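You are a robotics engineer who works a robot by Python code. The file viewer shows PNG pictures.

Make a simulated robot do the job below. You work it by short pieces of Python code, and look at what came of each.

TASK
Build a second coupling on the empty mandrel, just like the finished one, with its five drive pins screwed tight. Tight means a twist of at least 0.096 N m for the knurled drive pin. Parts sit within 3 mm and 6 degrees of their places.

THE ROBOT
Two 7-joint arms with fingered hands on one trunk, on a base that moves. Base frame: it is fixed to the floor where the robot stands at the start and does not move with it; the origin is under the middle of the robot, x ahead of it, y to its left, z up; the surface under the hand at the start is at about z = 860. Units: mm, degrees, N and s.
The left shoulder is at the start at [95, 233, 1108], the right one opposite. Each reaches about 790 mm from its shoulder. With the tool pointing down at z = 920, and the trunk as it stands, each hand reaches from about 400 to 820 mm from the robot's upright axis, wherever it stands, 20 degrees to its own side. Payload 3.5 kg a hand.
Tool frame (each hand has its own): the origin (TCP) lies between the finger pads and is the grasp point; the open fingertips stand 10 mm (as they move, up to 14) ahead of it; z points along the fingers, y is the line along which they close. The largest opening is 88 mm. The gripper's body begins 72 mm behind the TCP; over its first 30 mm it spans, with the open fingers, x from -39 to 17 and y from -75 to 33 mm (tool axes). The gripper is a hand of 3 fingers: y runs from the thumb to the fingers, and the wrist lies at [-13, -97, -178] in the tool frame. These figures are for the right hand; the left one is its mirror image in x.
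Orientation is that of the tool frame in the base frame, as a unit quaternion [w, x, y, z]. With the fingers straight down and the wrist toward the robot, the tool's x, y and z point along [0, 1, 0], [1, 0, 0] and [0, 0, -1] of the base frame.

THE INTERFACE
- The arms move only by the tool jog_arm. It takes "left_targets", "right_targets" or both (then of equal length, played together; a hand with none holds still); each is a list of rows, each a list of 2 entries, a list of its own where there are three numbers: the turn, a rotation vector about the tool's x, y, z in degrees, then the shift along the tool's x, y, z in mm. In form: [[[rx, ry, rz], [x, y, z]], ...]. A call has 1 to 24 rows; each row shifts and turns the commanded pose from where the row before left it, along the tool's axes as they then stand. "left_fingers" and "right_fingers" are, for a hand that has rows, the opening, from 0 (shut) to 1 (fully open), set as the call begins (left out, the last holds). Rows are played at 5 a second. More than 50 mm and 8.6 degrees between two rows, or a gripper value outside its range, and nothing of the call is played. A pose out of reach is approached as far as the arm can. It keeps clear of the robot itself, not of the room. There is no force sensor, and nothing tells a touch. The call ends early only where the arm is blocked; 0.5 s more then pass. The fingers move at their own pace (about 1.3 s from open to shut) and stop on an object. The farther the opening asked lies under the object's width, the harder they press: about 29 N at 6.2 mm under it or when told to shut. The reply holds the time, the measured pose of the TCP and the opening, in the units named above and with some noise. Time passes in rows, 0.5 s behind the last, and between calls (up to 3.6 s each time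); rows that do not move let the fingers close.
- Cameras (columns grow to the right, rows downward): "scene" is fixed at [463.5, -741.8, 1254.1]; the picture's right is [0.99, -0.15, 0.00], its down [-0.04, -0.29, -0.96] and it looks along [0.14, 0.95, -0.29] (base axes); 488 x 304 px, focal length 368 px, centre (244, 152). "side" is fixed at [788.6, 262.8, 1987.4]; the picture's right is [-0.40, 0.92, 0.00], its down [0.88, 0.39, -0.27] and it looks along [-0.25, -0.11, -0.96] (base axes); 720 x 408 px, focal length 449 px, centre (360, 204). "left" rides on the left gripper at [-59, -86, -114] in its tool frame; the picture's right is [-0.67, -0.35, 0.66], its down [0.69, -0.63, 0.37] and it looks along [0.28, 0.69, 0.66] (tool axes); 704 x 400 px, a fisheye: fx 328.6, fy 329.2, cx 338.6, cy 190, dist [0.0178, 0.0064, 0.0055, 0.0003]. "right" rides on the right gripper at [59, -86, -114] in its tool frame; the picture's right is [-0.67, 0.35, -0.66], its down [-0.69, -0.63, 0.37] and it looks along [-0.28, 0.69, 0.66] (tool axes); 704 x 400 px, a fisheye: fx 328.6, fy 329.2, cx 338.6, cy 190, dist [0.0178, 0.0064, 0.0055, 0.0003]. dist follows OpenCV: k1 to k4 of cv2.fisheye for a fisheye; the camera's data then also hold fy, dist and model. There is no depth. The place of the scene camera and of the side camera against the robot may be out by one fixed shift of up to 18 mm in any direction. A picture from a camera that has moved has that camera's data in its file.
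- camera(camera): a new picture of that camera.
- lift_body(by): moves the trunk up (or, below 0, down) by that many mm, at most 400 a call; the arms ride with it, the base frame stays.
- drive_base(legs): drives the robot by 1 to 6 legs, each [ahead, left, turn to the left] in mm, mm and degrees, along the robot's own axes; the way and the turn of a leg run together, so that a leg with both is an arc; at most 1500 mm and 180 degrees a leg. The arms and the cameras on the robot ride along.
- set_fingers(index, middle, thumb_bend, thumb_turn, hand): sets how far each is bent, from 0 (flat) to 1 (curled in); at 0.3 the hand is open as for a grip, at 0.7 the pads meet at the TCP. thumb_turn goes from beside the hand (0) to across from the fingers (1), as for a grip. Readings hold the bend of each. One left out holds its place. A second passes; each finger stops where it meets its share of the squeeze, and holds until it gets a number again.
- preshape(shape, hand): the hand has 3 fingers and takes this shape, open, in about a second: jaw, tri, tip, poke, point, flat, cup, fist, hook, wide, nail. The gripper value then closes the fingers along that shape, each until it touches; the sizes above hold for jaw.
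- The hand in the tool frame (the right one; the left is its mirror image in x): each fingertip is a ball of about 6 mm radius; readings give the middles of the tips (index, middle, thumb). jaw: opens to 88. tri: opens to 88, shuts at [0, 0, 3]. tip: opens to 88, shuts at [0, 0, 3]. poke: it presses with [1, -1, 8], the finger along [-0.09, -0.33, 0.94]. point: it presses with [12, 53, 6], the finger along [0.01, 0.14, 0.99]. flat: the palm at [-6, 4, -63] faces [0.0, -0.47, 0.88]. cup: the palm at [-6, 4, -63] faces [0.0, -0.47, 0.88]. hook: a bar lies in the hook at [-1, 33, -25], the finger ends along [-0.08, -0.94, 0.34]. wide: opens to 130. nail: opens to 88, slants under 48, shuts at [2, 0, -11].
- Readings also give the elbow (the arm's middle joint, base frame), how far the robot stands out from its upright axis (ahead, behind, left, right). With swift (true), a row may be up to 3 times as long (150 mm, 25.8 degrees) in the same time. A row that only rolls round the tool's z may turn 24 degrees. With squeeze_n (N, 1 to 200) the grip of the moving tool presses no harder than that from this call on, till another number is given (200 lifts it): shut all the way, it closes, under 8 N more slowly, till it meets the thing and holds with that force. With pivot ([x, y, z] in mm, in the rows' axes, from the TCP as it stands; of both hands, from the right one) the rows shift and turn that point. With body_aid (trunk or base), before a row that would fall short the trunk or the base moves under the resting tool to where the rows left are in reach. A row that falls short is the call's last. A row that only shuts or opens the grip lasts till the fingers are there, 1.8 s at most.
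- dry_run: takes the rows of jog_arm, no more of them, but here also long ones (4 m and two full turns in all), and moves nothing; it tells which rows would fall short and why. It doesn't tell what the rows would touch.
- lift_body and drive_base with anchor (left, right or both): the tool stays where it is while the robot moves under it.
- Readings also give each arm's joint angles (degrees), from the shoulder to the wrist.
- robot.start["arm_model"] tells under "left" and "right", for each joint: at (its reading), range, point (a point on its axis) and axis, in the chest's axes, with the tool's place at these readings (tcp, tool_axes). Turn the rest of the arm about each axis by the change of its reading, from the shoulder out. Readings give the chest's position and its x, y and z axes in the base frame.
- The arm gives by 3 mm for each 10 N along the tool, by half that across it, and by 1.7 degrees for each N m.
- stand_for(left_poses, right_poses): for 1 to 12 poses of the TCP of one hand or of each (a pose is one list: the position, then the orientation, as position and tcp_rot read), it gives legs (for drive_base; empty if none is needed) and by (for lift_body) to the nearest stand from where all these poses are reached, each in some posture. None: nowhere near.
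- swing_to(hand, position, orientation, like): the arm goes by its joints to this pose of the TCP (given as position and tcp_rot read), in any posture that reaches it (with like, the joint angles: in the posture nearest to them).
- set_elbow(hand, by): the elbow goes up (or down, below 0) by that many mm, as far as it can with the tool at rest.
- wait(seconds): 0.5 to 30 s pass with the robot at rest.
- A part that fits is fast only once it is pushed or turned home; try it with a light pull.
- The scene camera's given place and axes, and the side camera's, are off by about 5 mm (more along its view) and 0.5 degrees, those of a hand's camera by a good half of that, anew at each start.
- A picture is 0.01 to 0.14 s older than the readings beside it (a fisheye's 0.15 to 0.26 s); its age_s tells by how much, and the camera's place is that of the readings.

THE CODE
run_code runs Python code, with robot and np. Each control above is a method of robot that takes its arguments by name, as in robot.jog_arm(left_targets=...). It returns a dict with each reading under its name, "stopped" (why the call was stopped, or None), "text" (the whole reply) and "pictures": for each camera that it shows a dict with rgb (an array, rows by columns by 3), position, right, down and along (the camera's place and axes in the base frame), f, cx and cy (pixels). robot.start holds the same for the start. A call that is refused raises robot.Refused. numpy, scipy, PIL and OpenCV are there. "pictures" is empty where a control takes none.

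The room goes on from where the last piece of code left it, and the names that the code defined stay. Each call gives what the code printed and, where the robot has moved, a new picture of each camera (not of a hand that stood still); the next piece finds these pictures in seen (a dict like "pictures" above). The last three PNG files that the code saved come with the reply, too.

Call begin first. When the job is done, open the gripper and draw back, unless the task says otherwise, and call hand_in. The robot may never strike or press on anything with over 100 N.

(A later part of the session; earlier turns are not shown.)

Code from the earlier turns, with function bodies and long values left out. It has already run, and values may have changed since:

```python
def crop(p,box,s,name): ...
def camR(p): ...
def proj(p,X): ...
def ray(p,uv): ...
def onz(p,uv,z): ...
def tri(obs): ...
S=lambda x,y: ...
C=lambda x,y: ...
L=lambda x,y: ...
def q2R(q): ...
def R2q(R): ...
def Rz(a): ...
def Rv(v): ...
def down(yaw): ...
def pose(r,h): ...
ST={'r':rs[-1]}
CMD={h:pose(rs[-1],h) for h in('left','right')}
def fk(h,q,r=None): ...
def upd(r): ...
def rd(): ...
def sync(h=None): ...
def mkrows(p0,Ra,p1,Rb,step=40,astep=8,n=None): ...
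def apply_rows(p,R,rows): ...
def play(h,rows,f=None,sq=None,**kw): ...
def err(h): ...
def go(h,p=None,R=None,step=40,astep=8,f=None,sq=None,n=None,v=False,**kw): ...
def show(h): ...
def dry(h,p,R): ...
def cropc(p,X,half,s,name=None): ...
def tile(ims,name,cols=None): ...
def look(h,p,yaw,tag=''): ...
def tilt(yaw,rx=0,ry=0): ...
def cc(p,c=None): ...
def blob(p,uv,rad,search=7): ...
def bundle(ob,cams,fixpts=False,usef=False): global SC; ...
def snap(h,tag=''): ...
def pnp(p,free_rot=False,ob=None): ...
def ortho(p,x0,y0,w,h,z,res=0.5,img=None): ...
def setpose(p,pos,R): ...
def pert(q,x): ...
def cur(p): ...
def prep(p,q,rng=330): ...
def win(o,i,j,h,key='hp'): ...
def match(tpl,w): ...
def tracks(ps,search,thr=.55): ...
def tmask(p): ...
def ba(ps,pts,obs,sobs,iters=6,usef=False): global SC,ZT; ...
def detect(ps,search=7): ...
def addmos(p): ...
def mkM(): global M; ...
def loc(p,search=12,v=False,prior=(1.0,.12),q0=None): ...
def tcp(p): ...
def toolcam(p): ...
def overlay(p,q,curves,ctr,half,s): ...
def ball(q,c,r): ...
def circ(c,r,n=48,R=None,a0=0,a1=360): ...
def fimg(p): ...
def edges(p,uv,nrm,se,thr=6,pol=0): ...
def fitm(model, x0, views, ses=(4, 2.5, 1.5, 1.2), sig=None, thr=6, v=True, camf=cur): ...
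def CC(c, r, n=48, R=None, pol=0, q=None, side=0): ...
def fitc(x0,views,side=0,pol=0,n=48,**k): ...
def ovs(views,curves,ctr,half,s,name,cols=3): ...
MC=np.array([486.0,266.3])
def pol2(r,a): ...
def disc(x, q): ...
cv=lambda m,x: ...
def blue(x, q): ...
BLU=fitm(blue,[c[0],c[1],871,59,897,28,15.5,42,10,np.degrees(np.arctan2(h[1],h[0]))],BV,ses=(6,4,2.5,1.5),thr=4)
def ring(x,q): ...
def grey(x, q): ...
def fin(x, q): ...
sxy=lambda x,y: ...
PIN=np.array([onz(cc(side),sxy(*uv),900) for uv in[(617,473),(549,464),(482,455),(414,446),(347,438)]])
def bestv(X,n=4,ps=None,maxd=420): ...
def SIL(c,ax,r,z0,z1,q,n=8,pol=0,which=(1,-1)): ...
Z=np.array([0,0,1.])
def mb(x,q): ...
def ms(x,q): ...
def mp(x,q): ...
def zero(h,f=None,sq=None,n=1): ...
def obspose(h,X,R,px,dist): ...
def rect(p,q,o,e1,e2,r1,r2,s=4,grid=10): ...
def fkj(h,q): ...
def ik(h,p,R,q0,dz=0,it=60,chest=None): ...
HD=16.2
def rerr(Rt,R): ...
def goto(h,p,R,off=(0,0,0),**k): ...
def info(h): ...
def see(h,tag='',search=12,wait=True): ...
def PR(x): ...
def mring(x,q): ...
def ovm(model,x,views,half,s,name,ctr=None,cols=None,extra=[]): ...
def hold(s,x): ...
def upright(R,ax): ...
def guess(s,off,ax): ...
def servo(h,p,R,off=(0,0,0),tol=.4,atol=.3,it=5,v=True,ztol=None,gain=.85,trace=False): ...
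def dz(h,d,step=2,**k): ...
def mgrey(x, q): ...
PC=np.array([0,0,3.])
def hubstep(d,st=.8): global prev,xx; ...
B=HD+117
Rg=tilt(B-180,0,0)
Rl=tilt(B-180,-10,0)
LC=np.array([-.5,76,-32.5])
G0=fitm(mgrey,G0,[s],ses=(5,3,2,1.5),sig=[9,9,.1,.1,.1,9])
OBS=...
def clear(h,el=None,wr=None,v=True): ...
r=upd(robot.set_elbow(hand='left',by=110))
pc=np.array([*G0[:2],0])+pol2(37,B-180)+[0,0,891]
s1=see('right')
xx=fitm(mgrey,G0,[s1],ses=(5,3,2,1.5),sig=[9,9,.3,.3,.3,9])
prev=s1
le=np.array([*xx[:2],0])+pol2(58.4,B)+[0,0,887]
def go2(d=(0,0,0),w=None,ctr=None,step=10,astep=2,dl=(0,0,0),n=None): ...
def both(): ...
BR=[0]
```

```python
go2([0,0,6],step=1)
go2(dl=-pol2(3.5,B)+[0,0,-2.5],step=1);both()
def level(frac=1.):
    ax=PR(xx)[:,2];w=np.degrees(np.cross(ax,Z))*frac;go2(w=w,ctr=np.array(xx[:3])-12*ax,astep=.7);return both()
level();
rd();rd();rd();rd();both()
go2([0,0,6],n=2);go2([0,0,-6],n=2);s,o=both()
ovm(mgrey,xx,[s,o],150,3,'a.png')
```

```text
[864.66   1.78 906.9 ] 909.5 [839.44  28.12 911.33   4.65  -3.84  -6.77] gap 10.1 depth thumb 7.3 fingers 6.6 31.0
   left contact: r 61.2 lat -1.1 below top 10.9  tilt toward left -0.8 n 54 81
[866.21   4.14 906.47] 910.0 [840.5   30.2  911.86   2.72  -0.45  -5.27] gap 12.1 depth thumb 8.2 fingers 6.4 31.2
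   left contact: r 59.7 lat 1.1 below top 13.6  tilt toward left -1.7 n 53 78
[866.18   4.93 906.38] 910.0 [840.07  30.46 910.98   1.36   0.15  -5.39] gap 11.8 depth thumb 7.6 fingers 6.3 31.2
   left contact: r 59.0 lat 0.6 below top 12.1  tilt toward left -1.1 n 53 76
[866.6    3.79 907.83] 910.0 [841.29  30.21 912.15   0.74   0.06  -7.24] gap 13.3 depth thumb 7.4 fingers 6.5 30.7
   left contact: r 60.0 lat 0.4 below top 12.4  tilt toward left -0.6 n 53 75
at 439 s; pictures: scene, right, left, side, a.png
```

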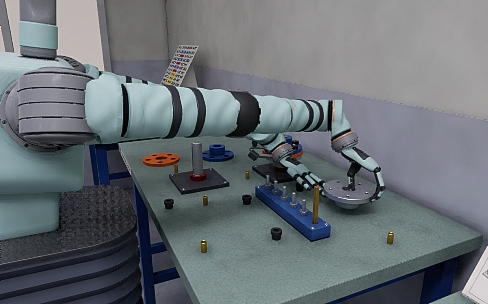

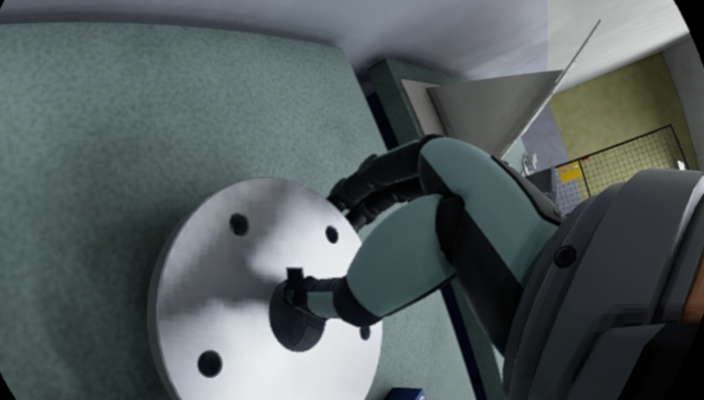

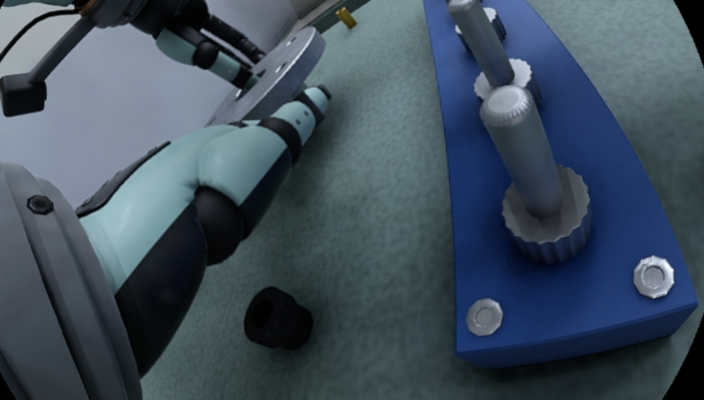

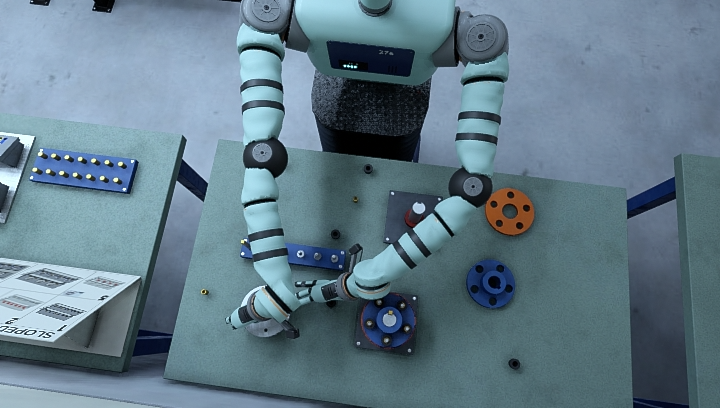

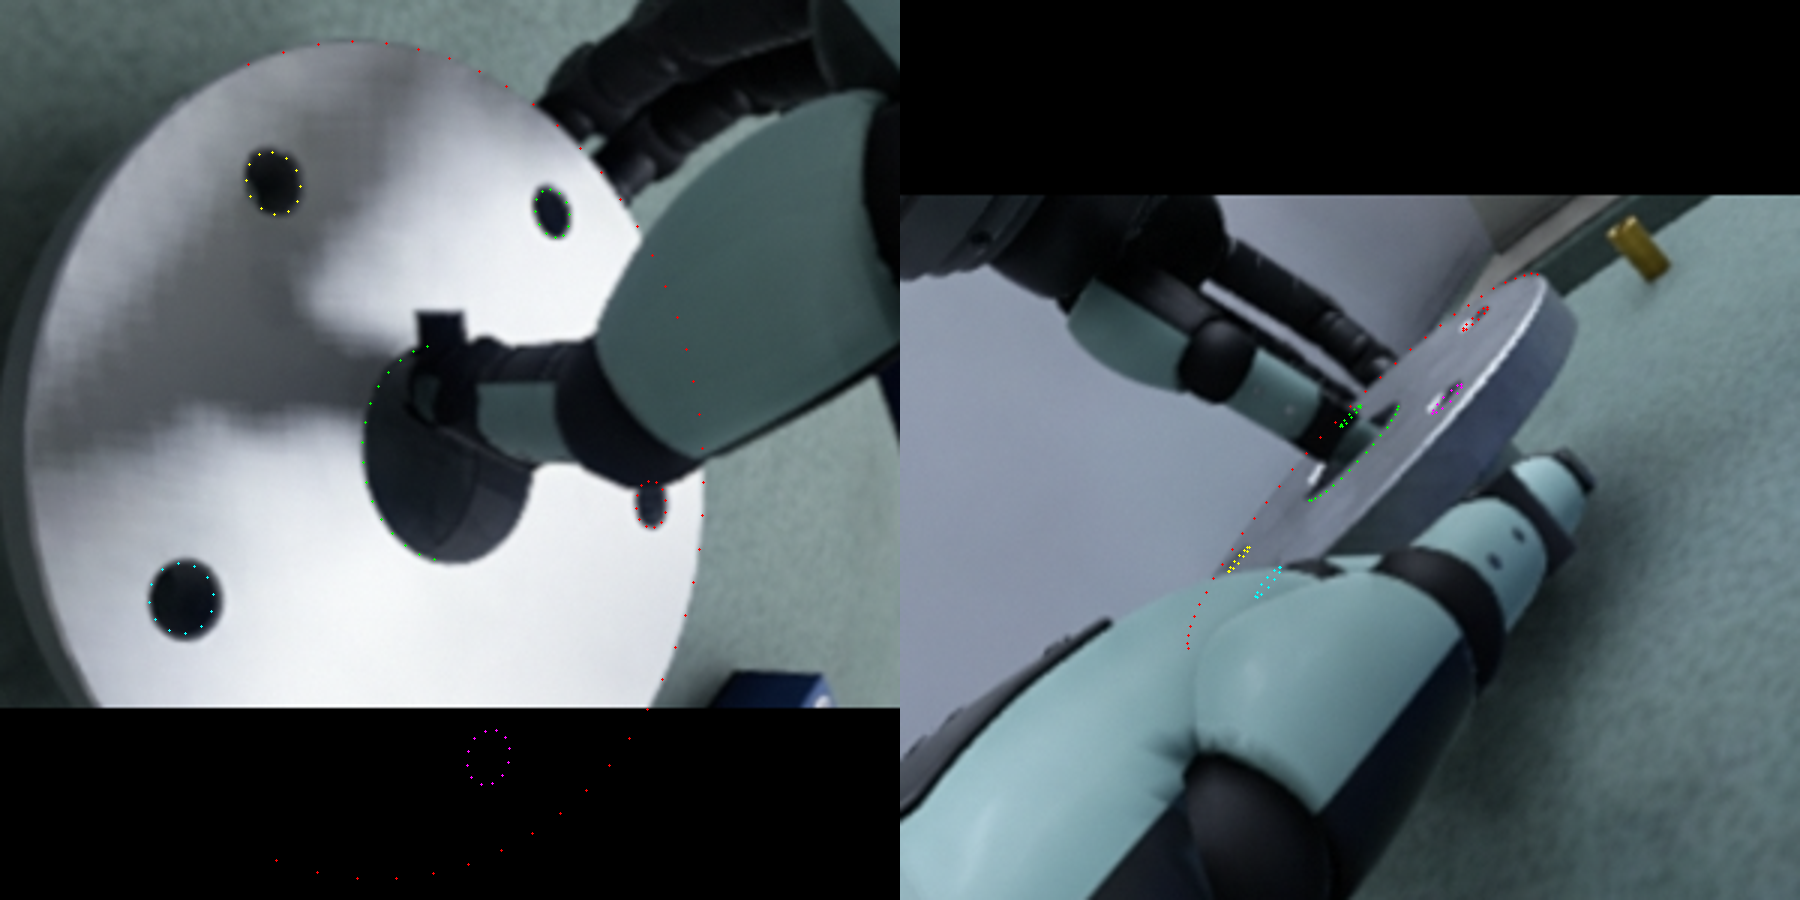

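```python
def okhold():
    s,o=both();off,ax=hold(s,xx);dt=-(np.array([0,-24,3])-off)@ax;df=-(np.array([0,24,3])-off)@ax
    a,Ra=tcp(o);r=(a+Ra@LC-np.array(xx[:3]))@pol2(1,B+BR[0])
    if r>61.5: go2(dl=-pol2(r-59.5,B+BR[0])+[0,0,-(r-59.5)*.5],step=1);s,o=both()
    assert dt>4.5 and df>3.5 and np.hypot(*xx[3:5])<6,'hold changed'
    return s,o
go2([0,0,30],step=3);okhold()
go2([0,0,50],step=4);okhold()
go2([0,0,48],step=4);okhold()
go2(pol2(-50,HD)+pol2(17,HD+90),step=4);okhold()
go2(pol2(-50,HD)+pol2(17,HD+90),step=4);s,o=okhold();clear('left');clear('right');info('left');info('right')
```

```text
[865.58   3.73 937.84] 940.0 [839.6   30.98 942.78   1.65  -0.84  -6.6 ] gap 43.4 depth thumb 8.0 fingers 7.0 30.3
   left contact: r 58.3 lat 1.2 below top 13.2  tilt toward left -0.6 n 46 126
[866.24   3.72 988.36] 990.0 [840.8   30.23 993.12   3.33  -1.75  -6.65] gap 92.9 depth thumb 7.7 fingers 6.2 30.6
   left contact: r 59.2 lat 1.8 below top 13.4  tilt toward left -1.2 n 38 188
[ 867.55    4.53 1038.55] 1038.0 [ 841.68   31.38 1042.62    2.59   -1.88   -5.43] gap 142.6 depth thumb 7.1 fingers 6.2 30.9
   left contact: r 59.0 lat 2.5 below top 13.0  tilt toward left -0.6 n 49 215
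[ 811.52    5.38 1038.43] 1038.0 [ 786.3    32.79 1042.35    3.44   -2.56   -6.38] gap 141.9 depth thumb 6.9 fingers 5.8 30.9
   left contact: r 59.0 lat 0.9 below top 13.4  tilt toward left -0.8 n 84 218
[ 758.08    8.04 1038.72] 1038.0 [ 732.15   34.46 1040.97    3.7    -4.22   -5.34] gap 139.9 depth thumb 5.5 fingers 5.2 29.8
   left contact: r 57.6 lat -0.9 below top 11.5  tilt toward left 0.2 n 109 229
left elbow [ 381.8  436.7 1223. ] clear [(116, 'cam', 'mandrel'), (127, 'fore', 'mandrel'), (163, 'fore', 'finkey'), (164, 'fore', 'fin')]
right elbow [ 573.9 -181.7 1252.7] clear [(189, 'cam', 'finkey'), (192, 'cam', 'fin'), (207, 'cam', 'pin1'), (208, 'cam', 'pin0')]
left w 0.0 tips [[-8.7, 77.6, -17.2], [8.8, 89.4, -16.1], [-34.3, 48.2, -38.9]] q [99.6, 48.1, -92.1, 99.2, 103.5, -29.0, 17.6] elbow [381.8, 436.7, 1223.0]
right w 29.8 tips [[8.4, 25.2, 3.6], [-6.3, 25.4, 3.3], [-0.5, -23.0, 3.0]] q [106.4, 41.1, -88.9, 76.9, 124.3, -132.5, 163.3] elbow [573.9, -181.7, 1252.7]
at 459 s; pictures: scene, right, left, side
```

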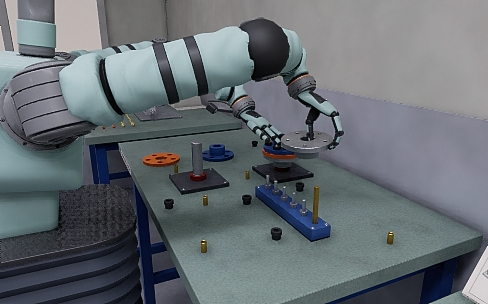

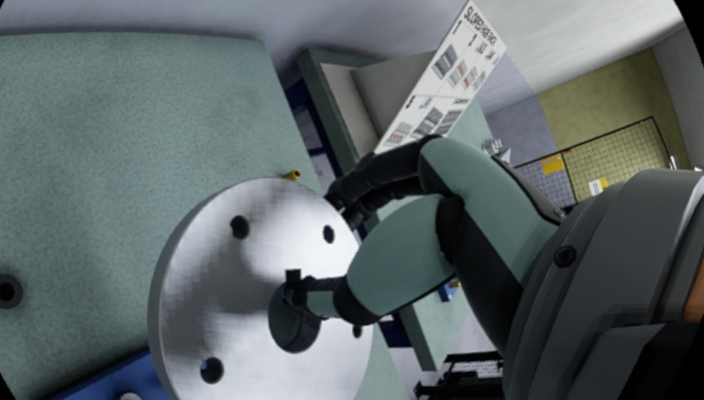

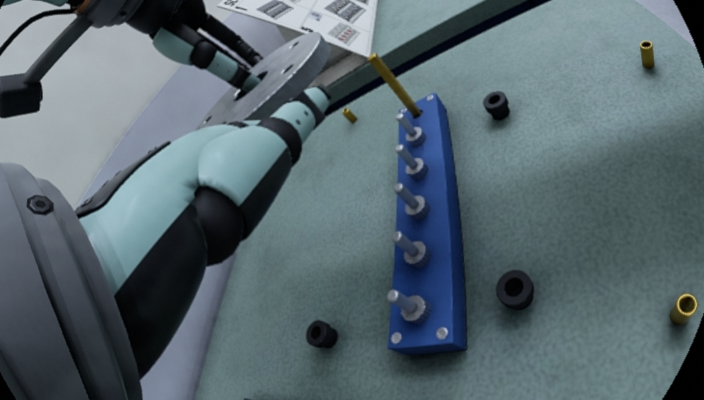

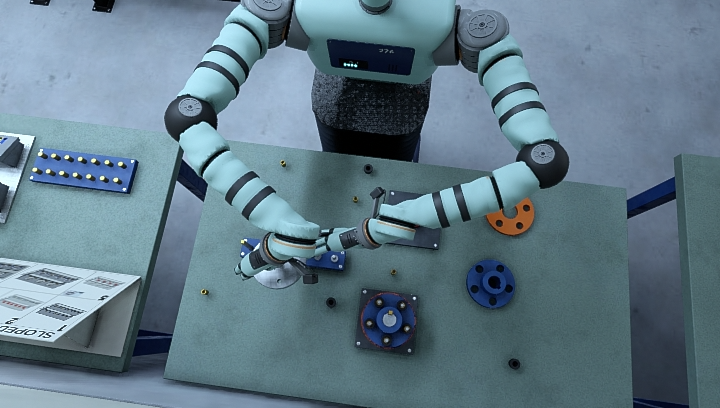

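```python
def drive2(leg):
    r0=np.array(ST['r']['robot x, y, heading']);r=upd(robot.drive_base(legs=[leg]));r1=np.array(rd()['robot x, y, heading']);print(r['stopped'],r1)
    Q=Rz(r1[2]-r0[2])
    for h in CMD:
        p,R=CMD[h];CMD[h]=(Q@(p-[*r0[:2],0])+[*r1[:2],0],Q@R)
drive2([-110,60,0]);s,o=both()
off,ax=hold(s,xx);dt=-(np.array([0,-24,3])-off)@ax
if dt>4:
    d=Rz(-HD)@np.r_[MC-xx[:2],0];print(d);drive2([float(d[0]),float(d[1]),0]);s,o=both()
ovm(mgrey,xx,[s,o],150,3,'a.png')
```

```text
None [24.6 34.8 16.1]
[ 636.73   31.46 1038.36] 1038.0 [ 611.13   59.03 1041.36    4.33   -4.81   -5.32] gap 140.0 depth thumb 6.2 fingers 5.8 29.7
   left contact: r 57.2 lat -0.9 below top 13.9  tilt toward left 0.1 n 140 230
[-62.34 233.95   0.  ]
None [-101.2  240.6   16. ]
[ 510.21  234.88 1038.07] 1038.0 [ 484.8   262.79 1040.55    3.94   -5.15   -5.89] gap 139.1 depth thumb 5.8 fingers 5.7 29.7
   left contact: r 58.0 lat -1.6 below top 14.2  tilt toward left 0.7 n 91 131
at 466 s; pictures: scene, right, left, side, a.png
```

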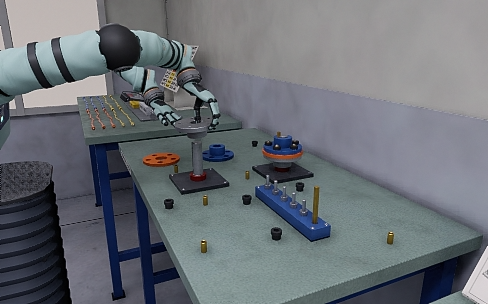

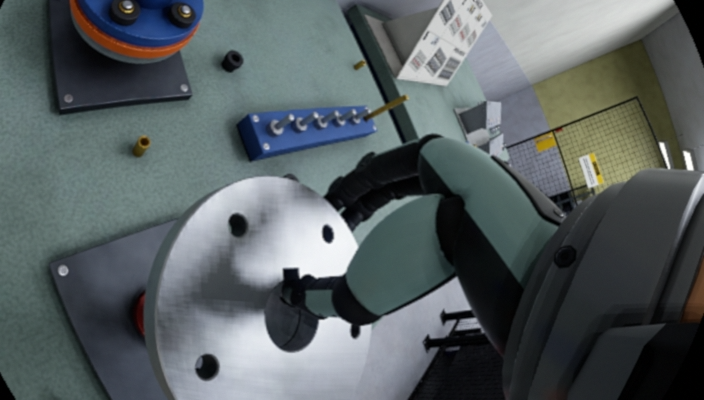

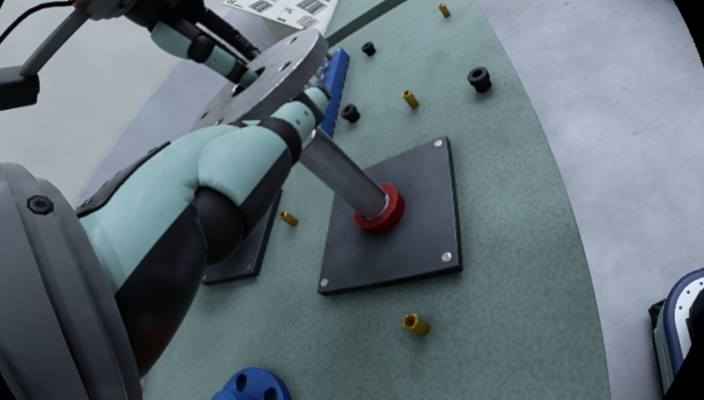

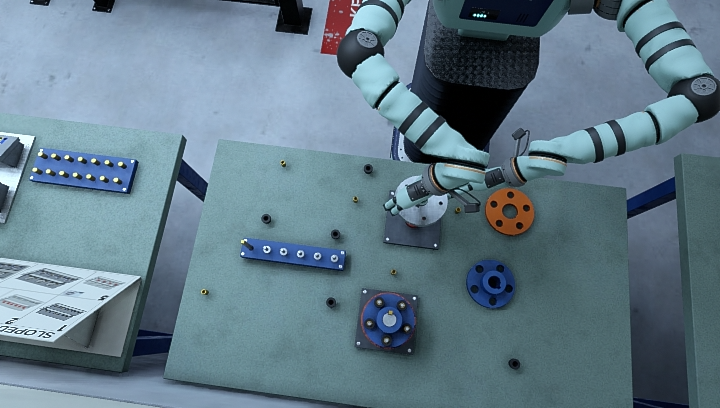

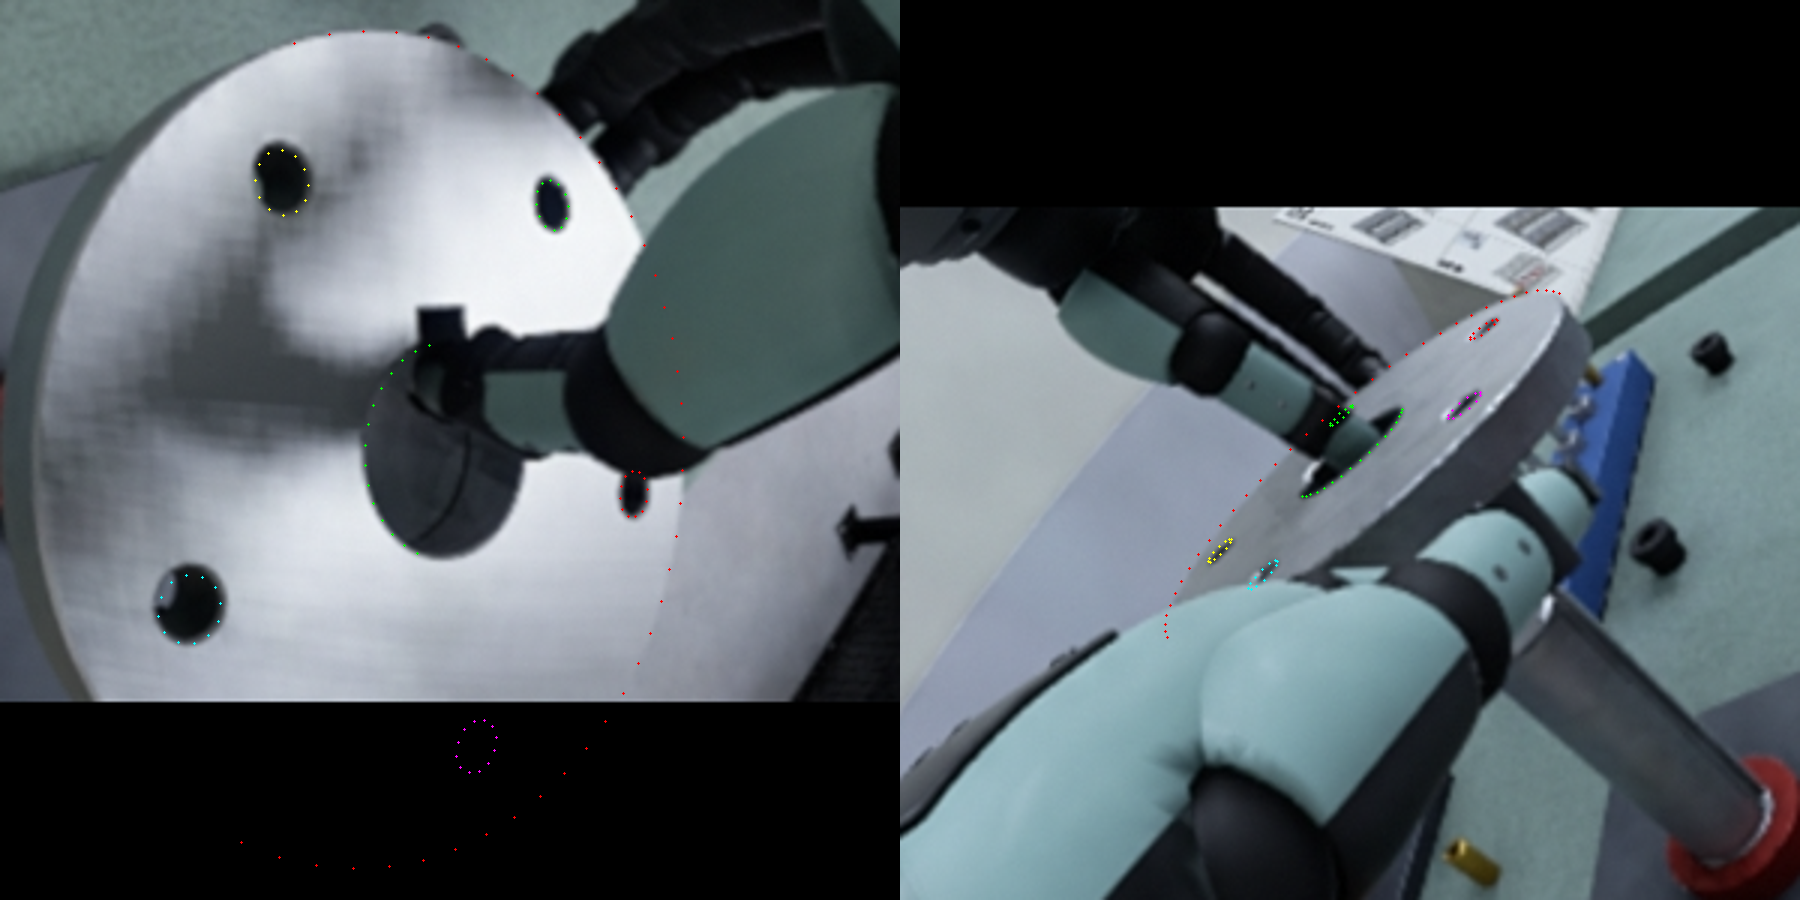

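```python
def mgrey2(x,q):
    R=PR(x)@Rz(x[5]);c=np.array(x[:3]);ax=R[:,2]
    return [CC(c-.3*ax,58.8,60,R,q=q,side=-1),CC(c-11.4*ax,58.8,60,R,q=q,side=1),CC(c,15.05,36,R,q=q,side=1)]+[CC(c+R@pol2(43.95,36+72*k),4,12,R,q=q) for k in range(5)]
def hub2():
    global xx,prev
    s=see('right');o=see('left',wait=False);off,ax=hold(prev,xx);g=guess(s,off,ax)+[xx[5]+rerr(tcp(s)[1],tcp(prev)[1])[2]]
    xx=fitm(mgrey,g,[s],ses=(8,5,3),sig=[5,5,5,3,3,3],v=False);xx=fitm(mgrey2,xx,[s,o],ses=(4,2.5,1.5),sig=[5,5,5,3,3,3],v=False);prev=s
    off,ax=hold(s,xx);dep=lambda y:-(np.array([0,y,3])-off)@ax;a,Ra=tcp(o);bot=np.array(xx[:3])-39.6*PR(xx)[:,2];d=a+Ra@LC-xx[:3]
    print('hub',xx,'bottom',bot-[*MC,981],'depth %.1f %.1f'%(dep(-24),dep(24)),'left r %.1f dz %.1f'%(d@pol2(1,B),d[2]),'cmd-act z',round(CMD['right'][0][2]-tcp(s)[0][2],1),round(CMD['left'][0][2]-a[2],1))
    return s,o,bot
s,o,bot=hub2()
for it in range(3):
    ax=PR(xx)[:,2];w=np.degrees(np.cross(ax,Z));tg=np.array([*MC,[990,986,984.5][it]])
    if np.linalg.norm(w)<1:w*=0
    go2(tg-bot,w=w,ctr=bot,step=1.5,astep=.7);s,o,bot=hub2()
ovm(mgrey2,xx,[s,o],150,3,'a.png');info('right')
```

```text
hub [ 485.07  262.85 1040.22    3.52   -4.77   -6.73] bottom [ 2.36 -1.02 19.83] depth 5.5 5.4 left r 58.2 dz -14.3 cmd-act z -0.0 2.8
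hub [ 485.3   266.74 1026.94   -2.38   -0.59   -6.37] bottom [-0.3  -1.2   6.37] depth 4.5 5.9 left r 56.9 dz -10.8 cmd-act z 0.8 2.5
hub [ 487.45  265.63 1027.78    3.41   -0.98   -7.17] bottom [2.13 1.68 7.26] depth 5.1 5.2 left r 59.4 dz -11.7 cmd-act z -0.0 3.3
hub [ 484.78  266.29 1023.52   -0.94   -0.03   -6.18] bottom [-1.2  -0.66  2.93] depth 4.5 5.2 left r 58.5 dz -12.6 cmd-act z -0.4 2.9
right w 28.5 tips [[6.9, 24.8, 3.2], [-8.2, 26.0, 3.8], [0.0, -23.8, 2.5]] q [106.4, 34.8, -93.7, 66.7, 129.1, -133.6, 156.9] elbow [320.4, 80.9, 1242.0]
at 474 s; pictures: scene, right, left, side, a.png
```

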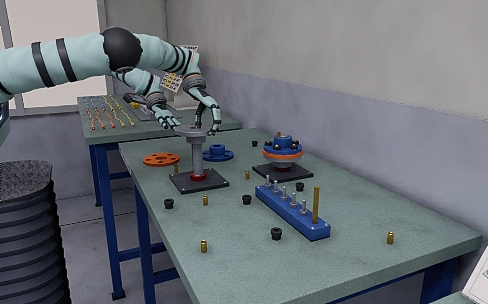

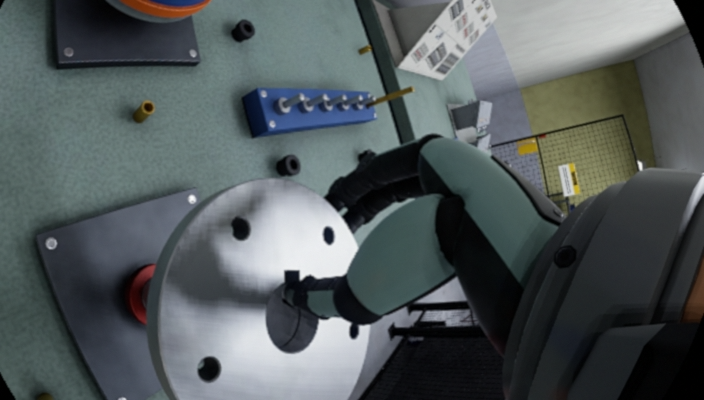

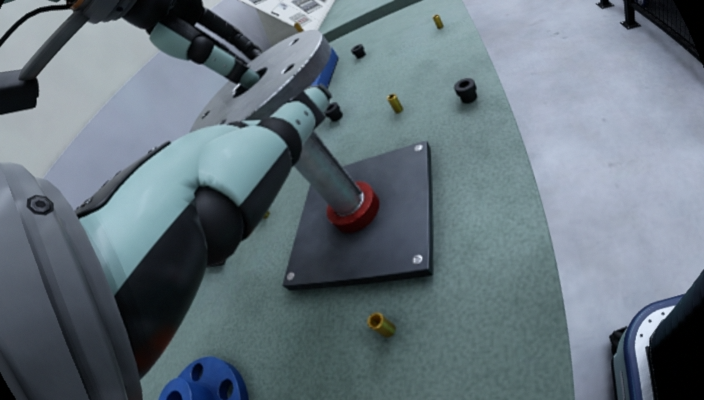

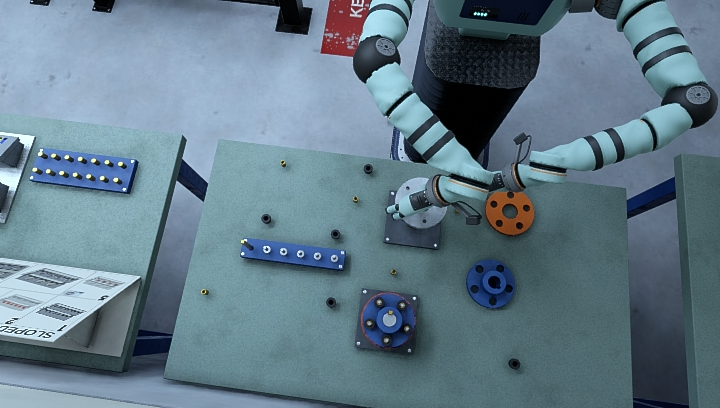

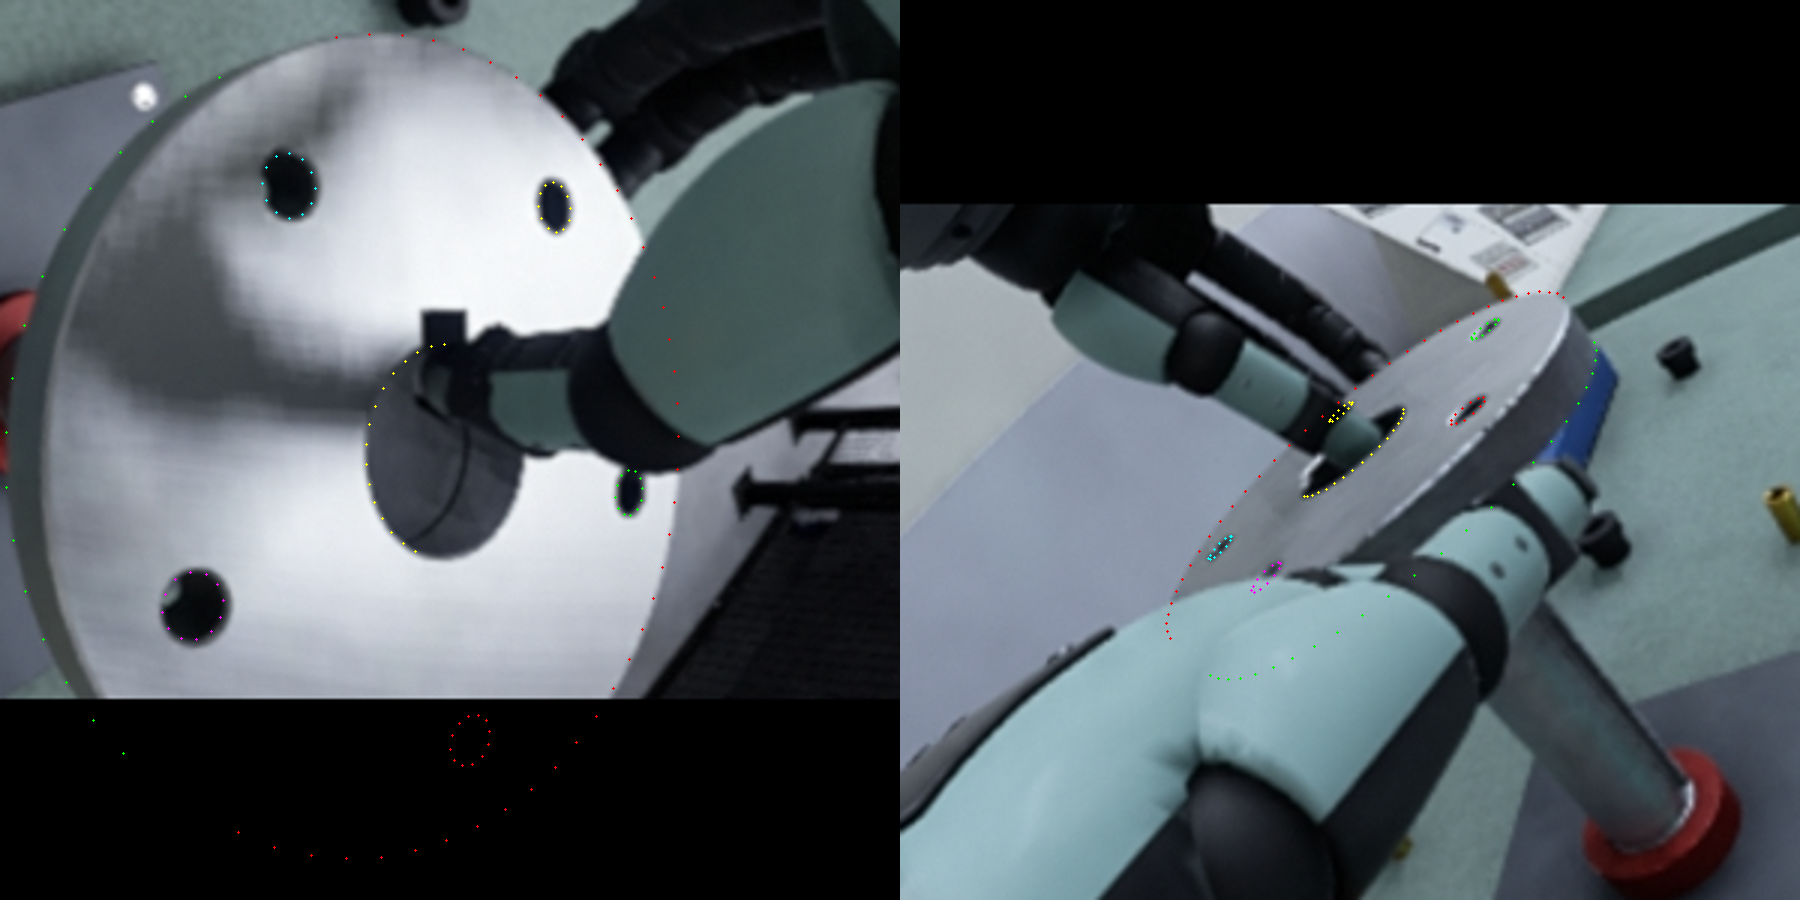

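```python
go2([.9,.5,-1.5],n=3);s,o,bot=hub2()
for k in range(3):
    e=np.clip(MC-bot[:2],-1,1)*.5;z0=bot[2]
    go2([*e,-2.5],n=4);s,o,bot=hub2()
    if z0-bot[2]<.5 and k>0:break
```

```text
hub [ 486.31  266.62 1021.4    -0.42   -0.05   -5.89] bottom [0.35 0.03 0.8 ] depth 4.8 5.2 left r 58.9 dz -11.9 cmd-act z 0.6 2.9
hub [ 485.42  266.44 1019.25   -0.32   -0.47   -6.48] bottom [-0.25 -0.08 -1.35] depth 4.7 5.2 left r 59.1 dz -12.4 cmd-act z 0.0 3.2
hub [ 485.88  266.52 1017.38   -0.33   -0.33   -6.03] bottom [ 0.11 -0.01 -3.22] depth 4.7 5.2 left r 58.5 dz -12.0 cmd-act z -0.5 2.1
hub [ 485.33  266.57 1015.17    0.28   -0.5    -5.89] bottom [-0.32  0.46 -5.42] depth 5.0 5.2 left r 59.1 dz -12.7 cmd-act z -0.4 2.5
at 481 s; pictures: scene, right, left, side
```

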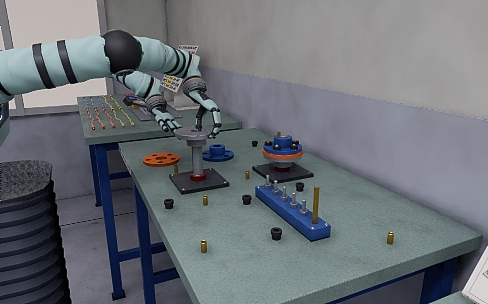

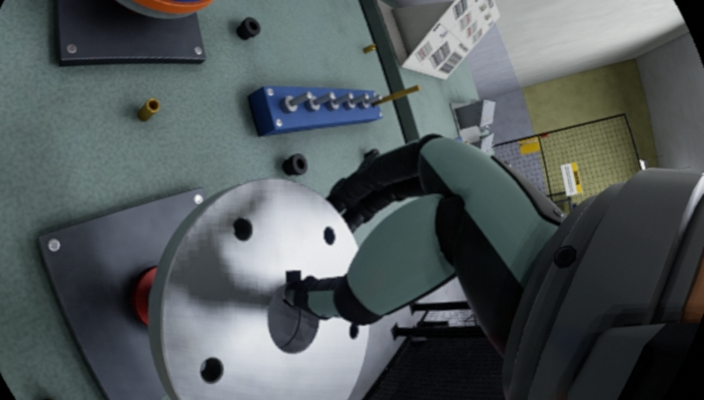

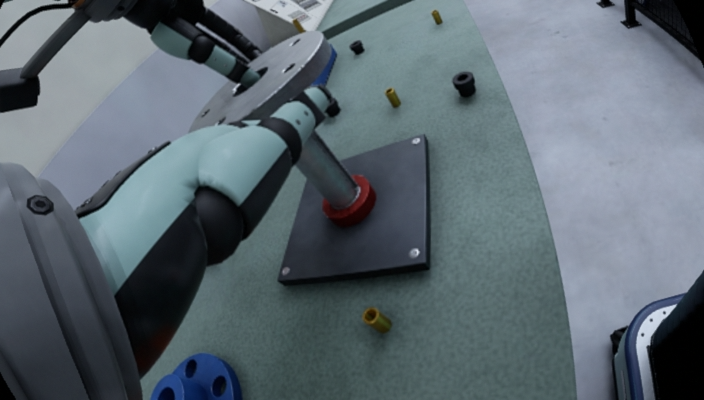

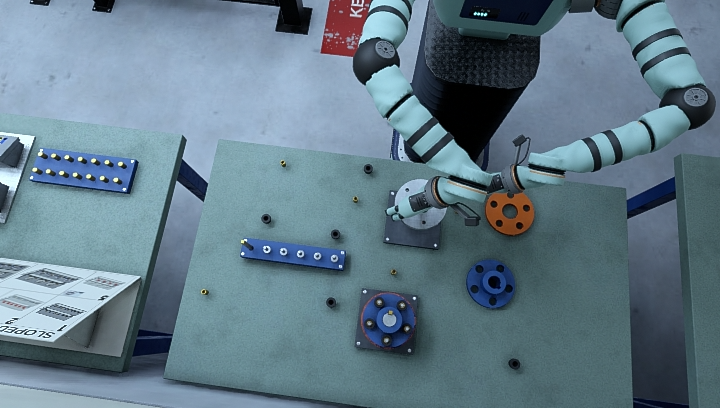

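```python
go2([0,0,-9],step=1);s,o,bot=hub2()
go2([0,0,-(xx[2]-996.5)],step=1);s,o,bot=hub2()
assert xx[2]<999 and np.hypot(*xx[3:5])<3
def hubon(ps,z0,ang,ses=(10,7,5,3,2,1.5)):
    best=None
    x=fitm(mgrey,[*MC,z0,0,0,ang],ps[:1],ses=ses[:3],sig=[.3,.3,10,.3,.3,5],v=False)
    return fitm(mgrey2,x,ps,ses=ses[3:],sig=[1,1,5,1,1,3])
for sq in(15,6):
    zero('right',0,sq,n=4);s=see('right');o=see('left',wait=False);xx=hubon([s,o],xx[2],xx[5]);info('right')
zero('right',.6,6,n=4);s=see('right');o=see('left',wait=False);xx=hubon([s,o],xx[2]-1,xx[5]);info('left')
ovm(mgrey2,xx,[s,o],150,3,'a.png')
```

```text
hub [ 485.04  267.03 1002.82   -1.63   -1.61   -5.77] bottom [  0.15  -0.4  -17.75] depth 3.6 5.5 left r 57.9 dz -9.4 cmd-act z 1.0 2.6
hub [485.3  266.83 998.98  -0.19  -0.6   -6.49] bottom [ -0.28   0.4  -21.62] depth 4.2 4.8 left r 57.9 dz -12.1 cmd-act z -0.4 2.7
fit [ 486.56  266.1  1000.2     0.72    0.45   -6.69] n 180 med 0.29 sd [0.05 0.05 0.05 0.07 0.07 0.1 ]
right w 34.6 tips [[7.4, 25.8, 4.6], [-6.5, 24.7, 3.7], [-0.1, -24.3, 3.2]] q [103.9, 34.2, -93.6, 66.6, 125.8, -130.7, 156.3] elbow [325.2, 79.9, 1229.7]
fit [486.93 266.43 995.4   -8.    -5.67  -3.76] n 82 med 0.35 sd [0.05 0.07 0.09 0.12 0.15 0.1 ]
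right w 31.1 tips [[5.8, 23.2, 2.9], [-7.3, 19.8, 3.2], [-0.6, -18.1, 1.5]] q [104.2, 34.1, -93.5, 66.5, 125.9, -131.0, 156.2] elbow [319.4, 82.3, 1230.6]
fit [486.18 266.39 989.79   1.11   0.97  -5.99] n 162 med 0.23 sd [0.04 0.05 0.05 0.08 0.07 0.09]
left w 0.0 tips [[-8.9, 78.1, -16.9], [9.3, 90.3, -16.8], [-34.3, 48.2, -38.9]] q [90.5, 45.4, -88.2, 93.7, 113.6, -32.4, 9.1] elbow [140.3, 669.4, 1178.8]
at 494 s; pictures: scene, right, left, side, a.png
```

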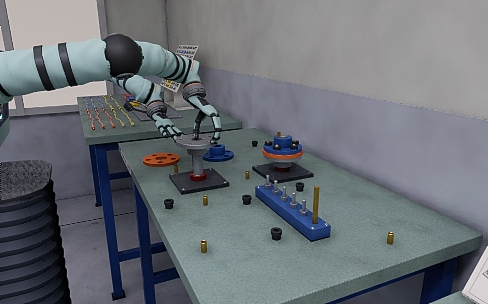

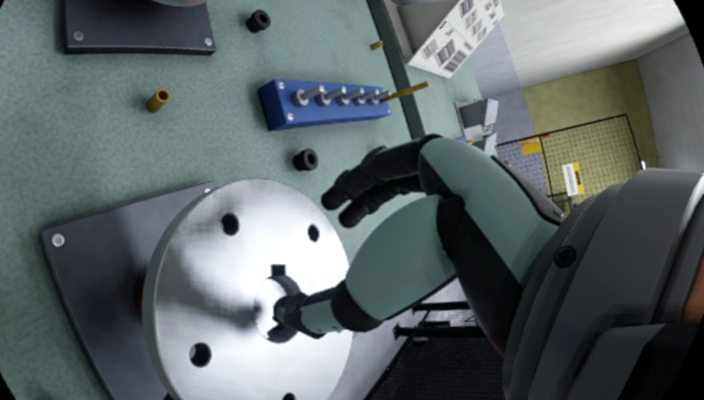

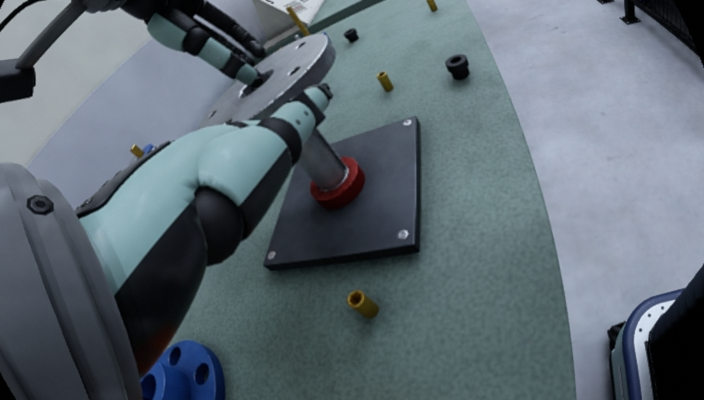

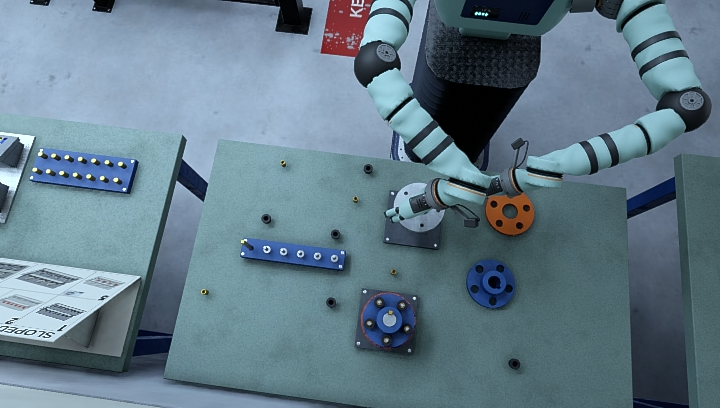

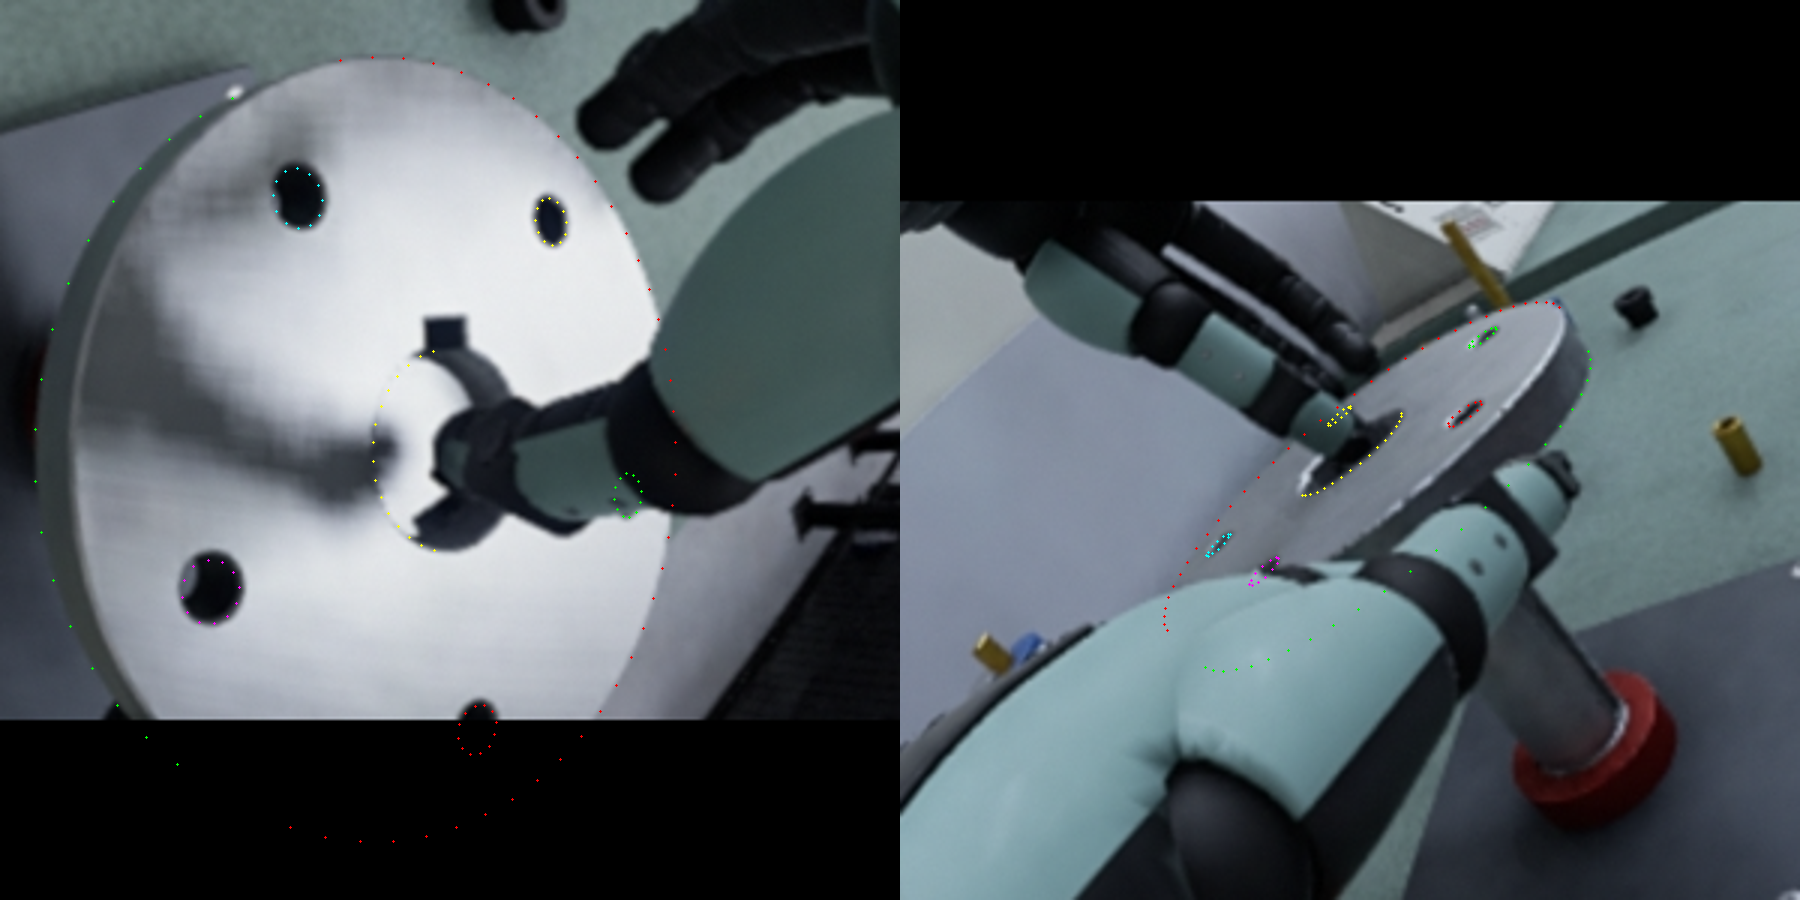

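```python
dz('right',35,5)
def lstat():
    global xx
    s=see('right');o=see('left',wait=False);a,Ra=tcp(o);c=a+Ra@LC
    xx=hubon([s,o],c[2]+LZ[0],xx[5]);d=c-xx[:3];LZ[0]=-d[2]
    print('  left r %.1f lat %.1f dz %.1f'%(d@pol2(1,B),d@pol2(1,B+90),d[2]),'cmd-act',CMD['left'][0]-a,ST['r']['left_fingertips'][:2]);return s,o,d
LZ=[10];s,o,d=lstat()
for k in range(3):
    go('left',CMD['left'][0]+[0,0,-[8,15,20][k]]-pol2(np.clip(d@pol2(1,B)-59,0,3),B),step=1.2);s,o,d=lstat();clear('left')
    if d[2]<-18:break
```

```text
fit [486.43 266.2  990.03   0.91   0.98  -6.2 ] n 186 med 0.23 sd [0.06 0.06 0.05 0.08 0.07 0.12]
  left r 63.2 lat -1.2 dz -7.2 cmd-act [ 3.15 -3.49  5.85] [[-8.9, 78.1, -16.9], [9.2, 87.0, -14.6]]
fit [486.2  266.24 990.1    0.9    0.68  -6.18] n 190 med 0.27 sd [0.05 0.06 0.05 0.09 0.07 0.1 ]
  left r 60.2 lat -0.8 dz -12.9 cmd-act [ 3.31 -2.79  4.42] [[-8.9, 78.0, -17.3], [8.9, 91.5, -18.9]]
left elbow [ 140.5  665.5 1171.2] clear [(138, 'cam', 'table'), (157, 'fore', 'table'), (204, 'cam', 'mandrel'), (215, 'fore', 'mandrel')]
fit [486.15 266.64 977.03   0.33   0.5   -6.16] n 193 med 0.22 sd [0.05 0.06 0.05 0.09 0.06 0.09]
  left r 57.5 lat 0.1 dz -12.3 cmd-act [ 2.53 -1.91  2.01] [[-9.7, 78.2, -17.3], [9.3, 86.4, -15.7]]
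left elbow [ 141.6  662.8 1161.8] clear [(125, 'cam', 'table'), (144, 'fore', 'table'), (200, 'cam', 'mandrel'), (209, 'fore', 'mandrel')]
fit [486.25 266.52 957.82   0.32   0.35  -6.1 ] n 199 med 0.23 sd [0.05 0.06 0.05 0.1  0.06 0.13]
  left r 58.5 lat 0.1 dz -13.4 cmd-act [ 3.1  -2.51  2.42] [[-9.6, 77.8, -16.9], [7.5, 90.1, -17.5]]
left elbow [ 145.7  664.3 1153.6] clear [(104, 'cam', 'table'), (123, 'fore', 'table'), (197, 'cam', 'mandrel'), (198, 'fore', 'blue')]
at 507 s; pictures: scene, right, left, side
```

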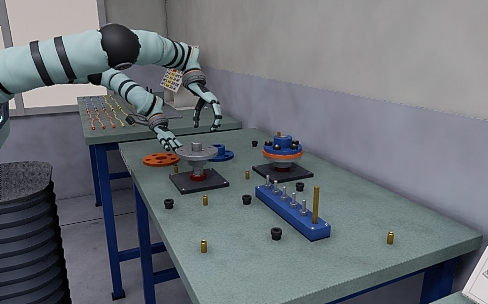

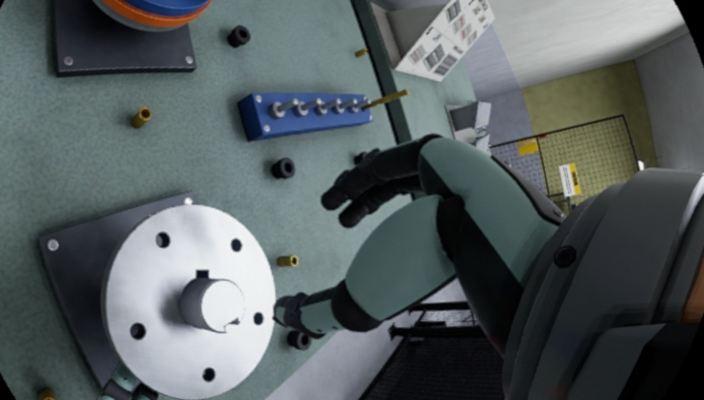

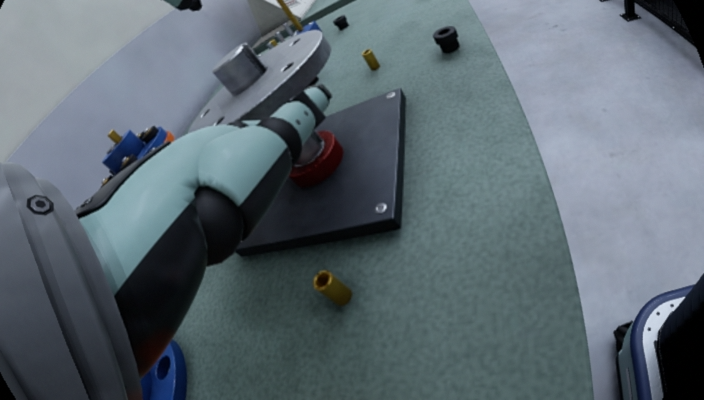

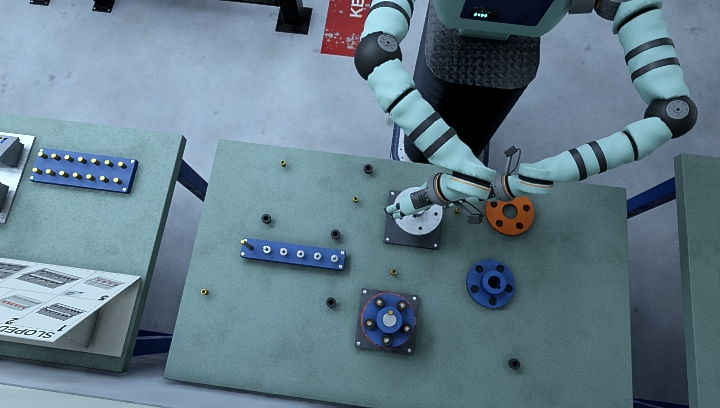

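```python
dz('left',-20,1.2);s,o,d=lstat()
dz('left',-13,1);s,o,d=lstat()
dz('left',-6,1);LZ[0]+=5;s,o,d=lstat()
if xx[2]<926.5:
    go('left',CMD['left'][0]+pol2(40,B)+[0,0,10],step=5);dz('left',150,20)
    s=see('right');o=see('left',wait=False);xx=hubon([s,o],925,xx[5])
ovm(mgrey2,xx,[s,o],120,3,'a.png')
```

```text
fit [486.35 266.49 935.57   0.37   0.42  -6.32] n 191 med 0.21 sd [0.05 0.06 0.05 0.07 0.07 0.11]
  left r 58.2 lat -0.6 dz -11.7 cmd-act [ 2.39 -2.89  2.75] [[-9.6, 77.8, -16.9], [9.3, 89.1, -15.7]]
fit [486.29 266.47 926.01   0.2    0.45  -5.55] n 192 med 0.22 sd [0.06 0.07 0.05 0.08 0.09 0.14]
  left r 58.3 lat 0.4 dz -13.4 cmd-act [ 3.12 -1.98  1.51] [[-8.9, 76.7, -15.9], [8.6, 90.5, -18.1]]
fit [485.85 266.55 925.79  -0.37  -0.19  -5.27] n 200 med 0.18 sd [0.05 0.06 0.04 0.06 0.06 0.1 ]
  left r 57.7 lat 1.2 dz -18.4 cmd-act [ 3.27 -1.38  0.85] [[-8.1, 77.2, -15.8], [8.2, 88.6, -15.6]]
fit [485.91 266.41 925.63  -0.41   0.04  -5.1 ] n 221 med 0.2 sd [0.06 0.07 0.11 0.11 0.13 0.12]
at 521 s; pictures: scene, left, side, a.png
```

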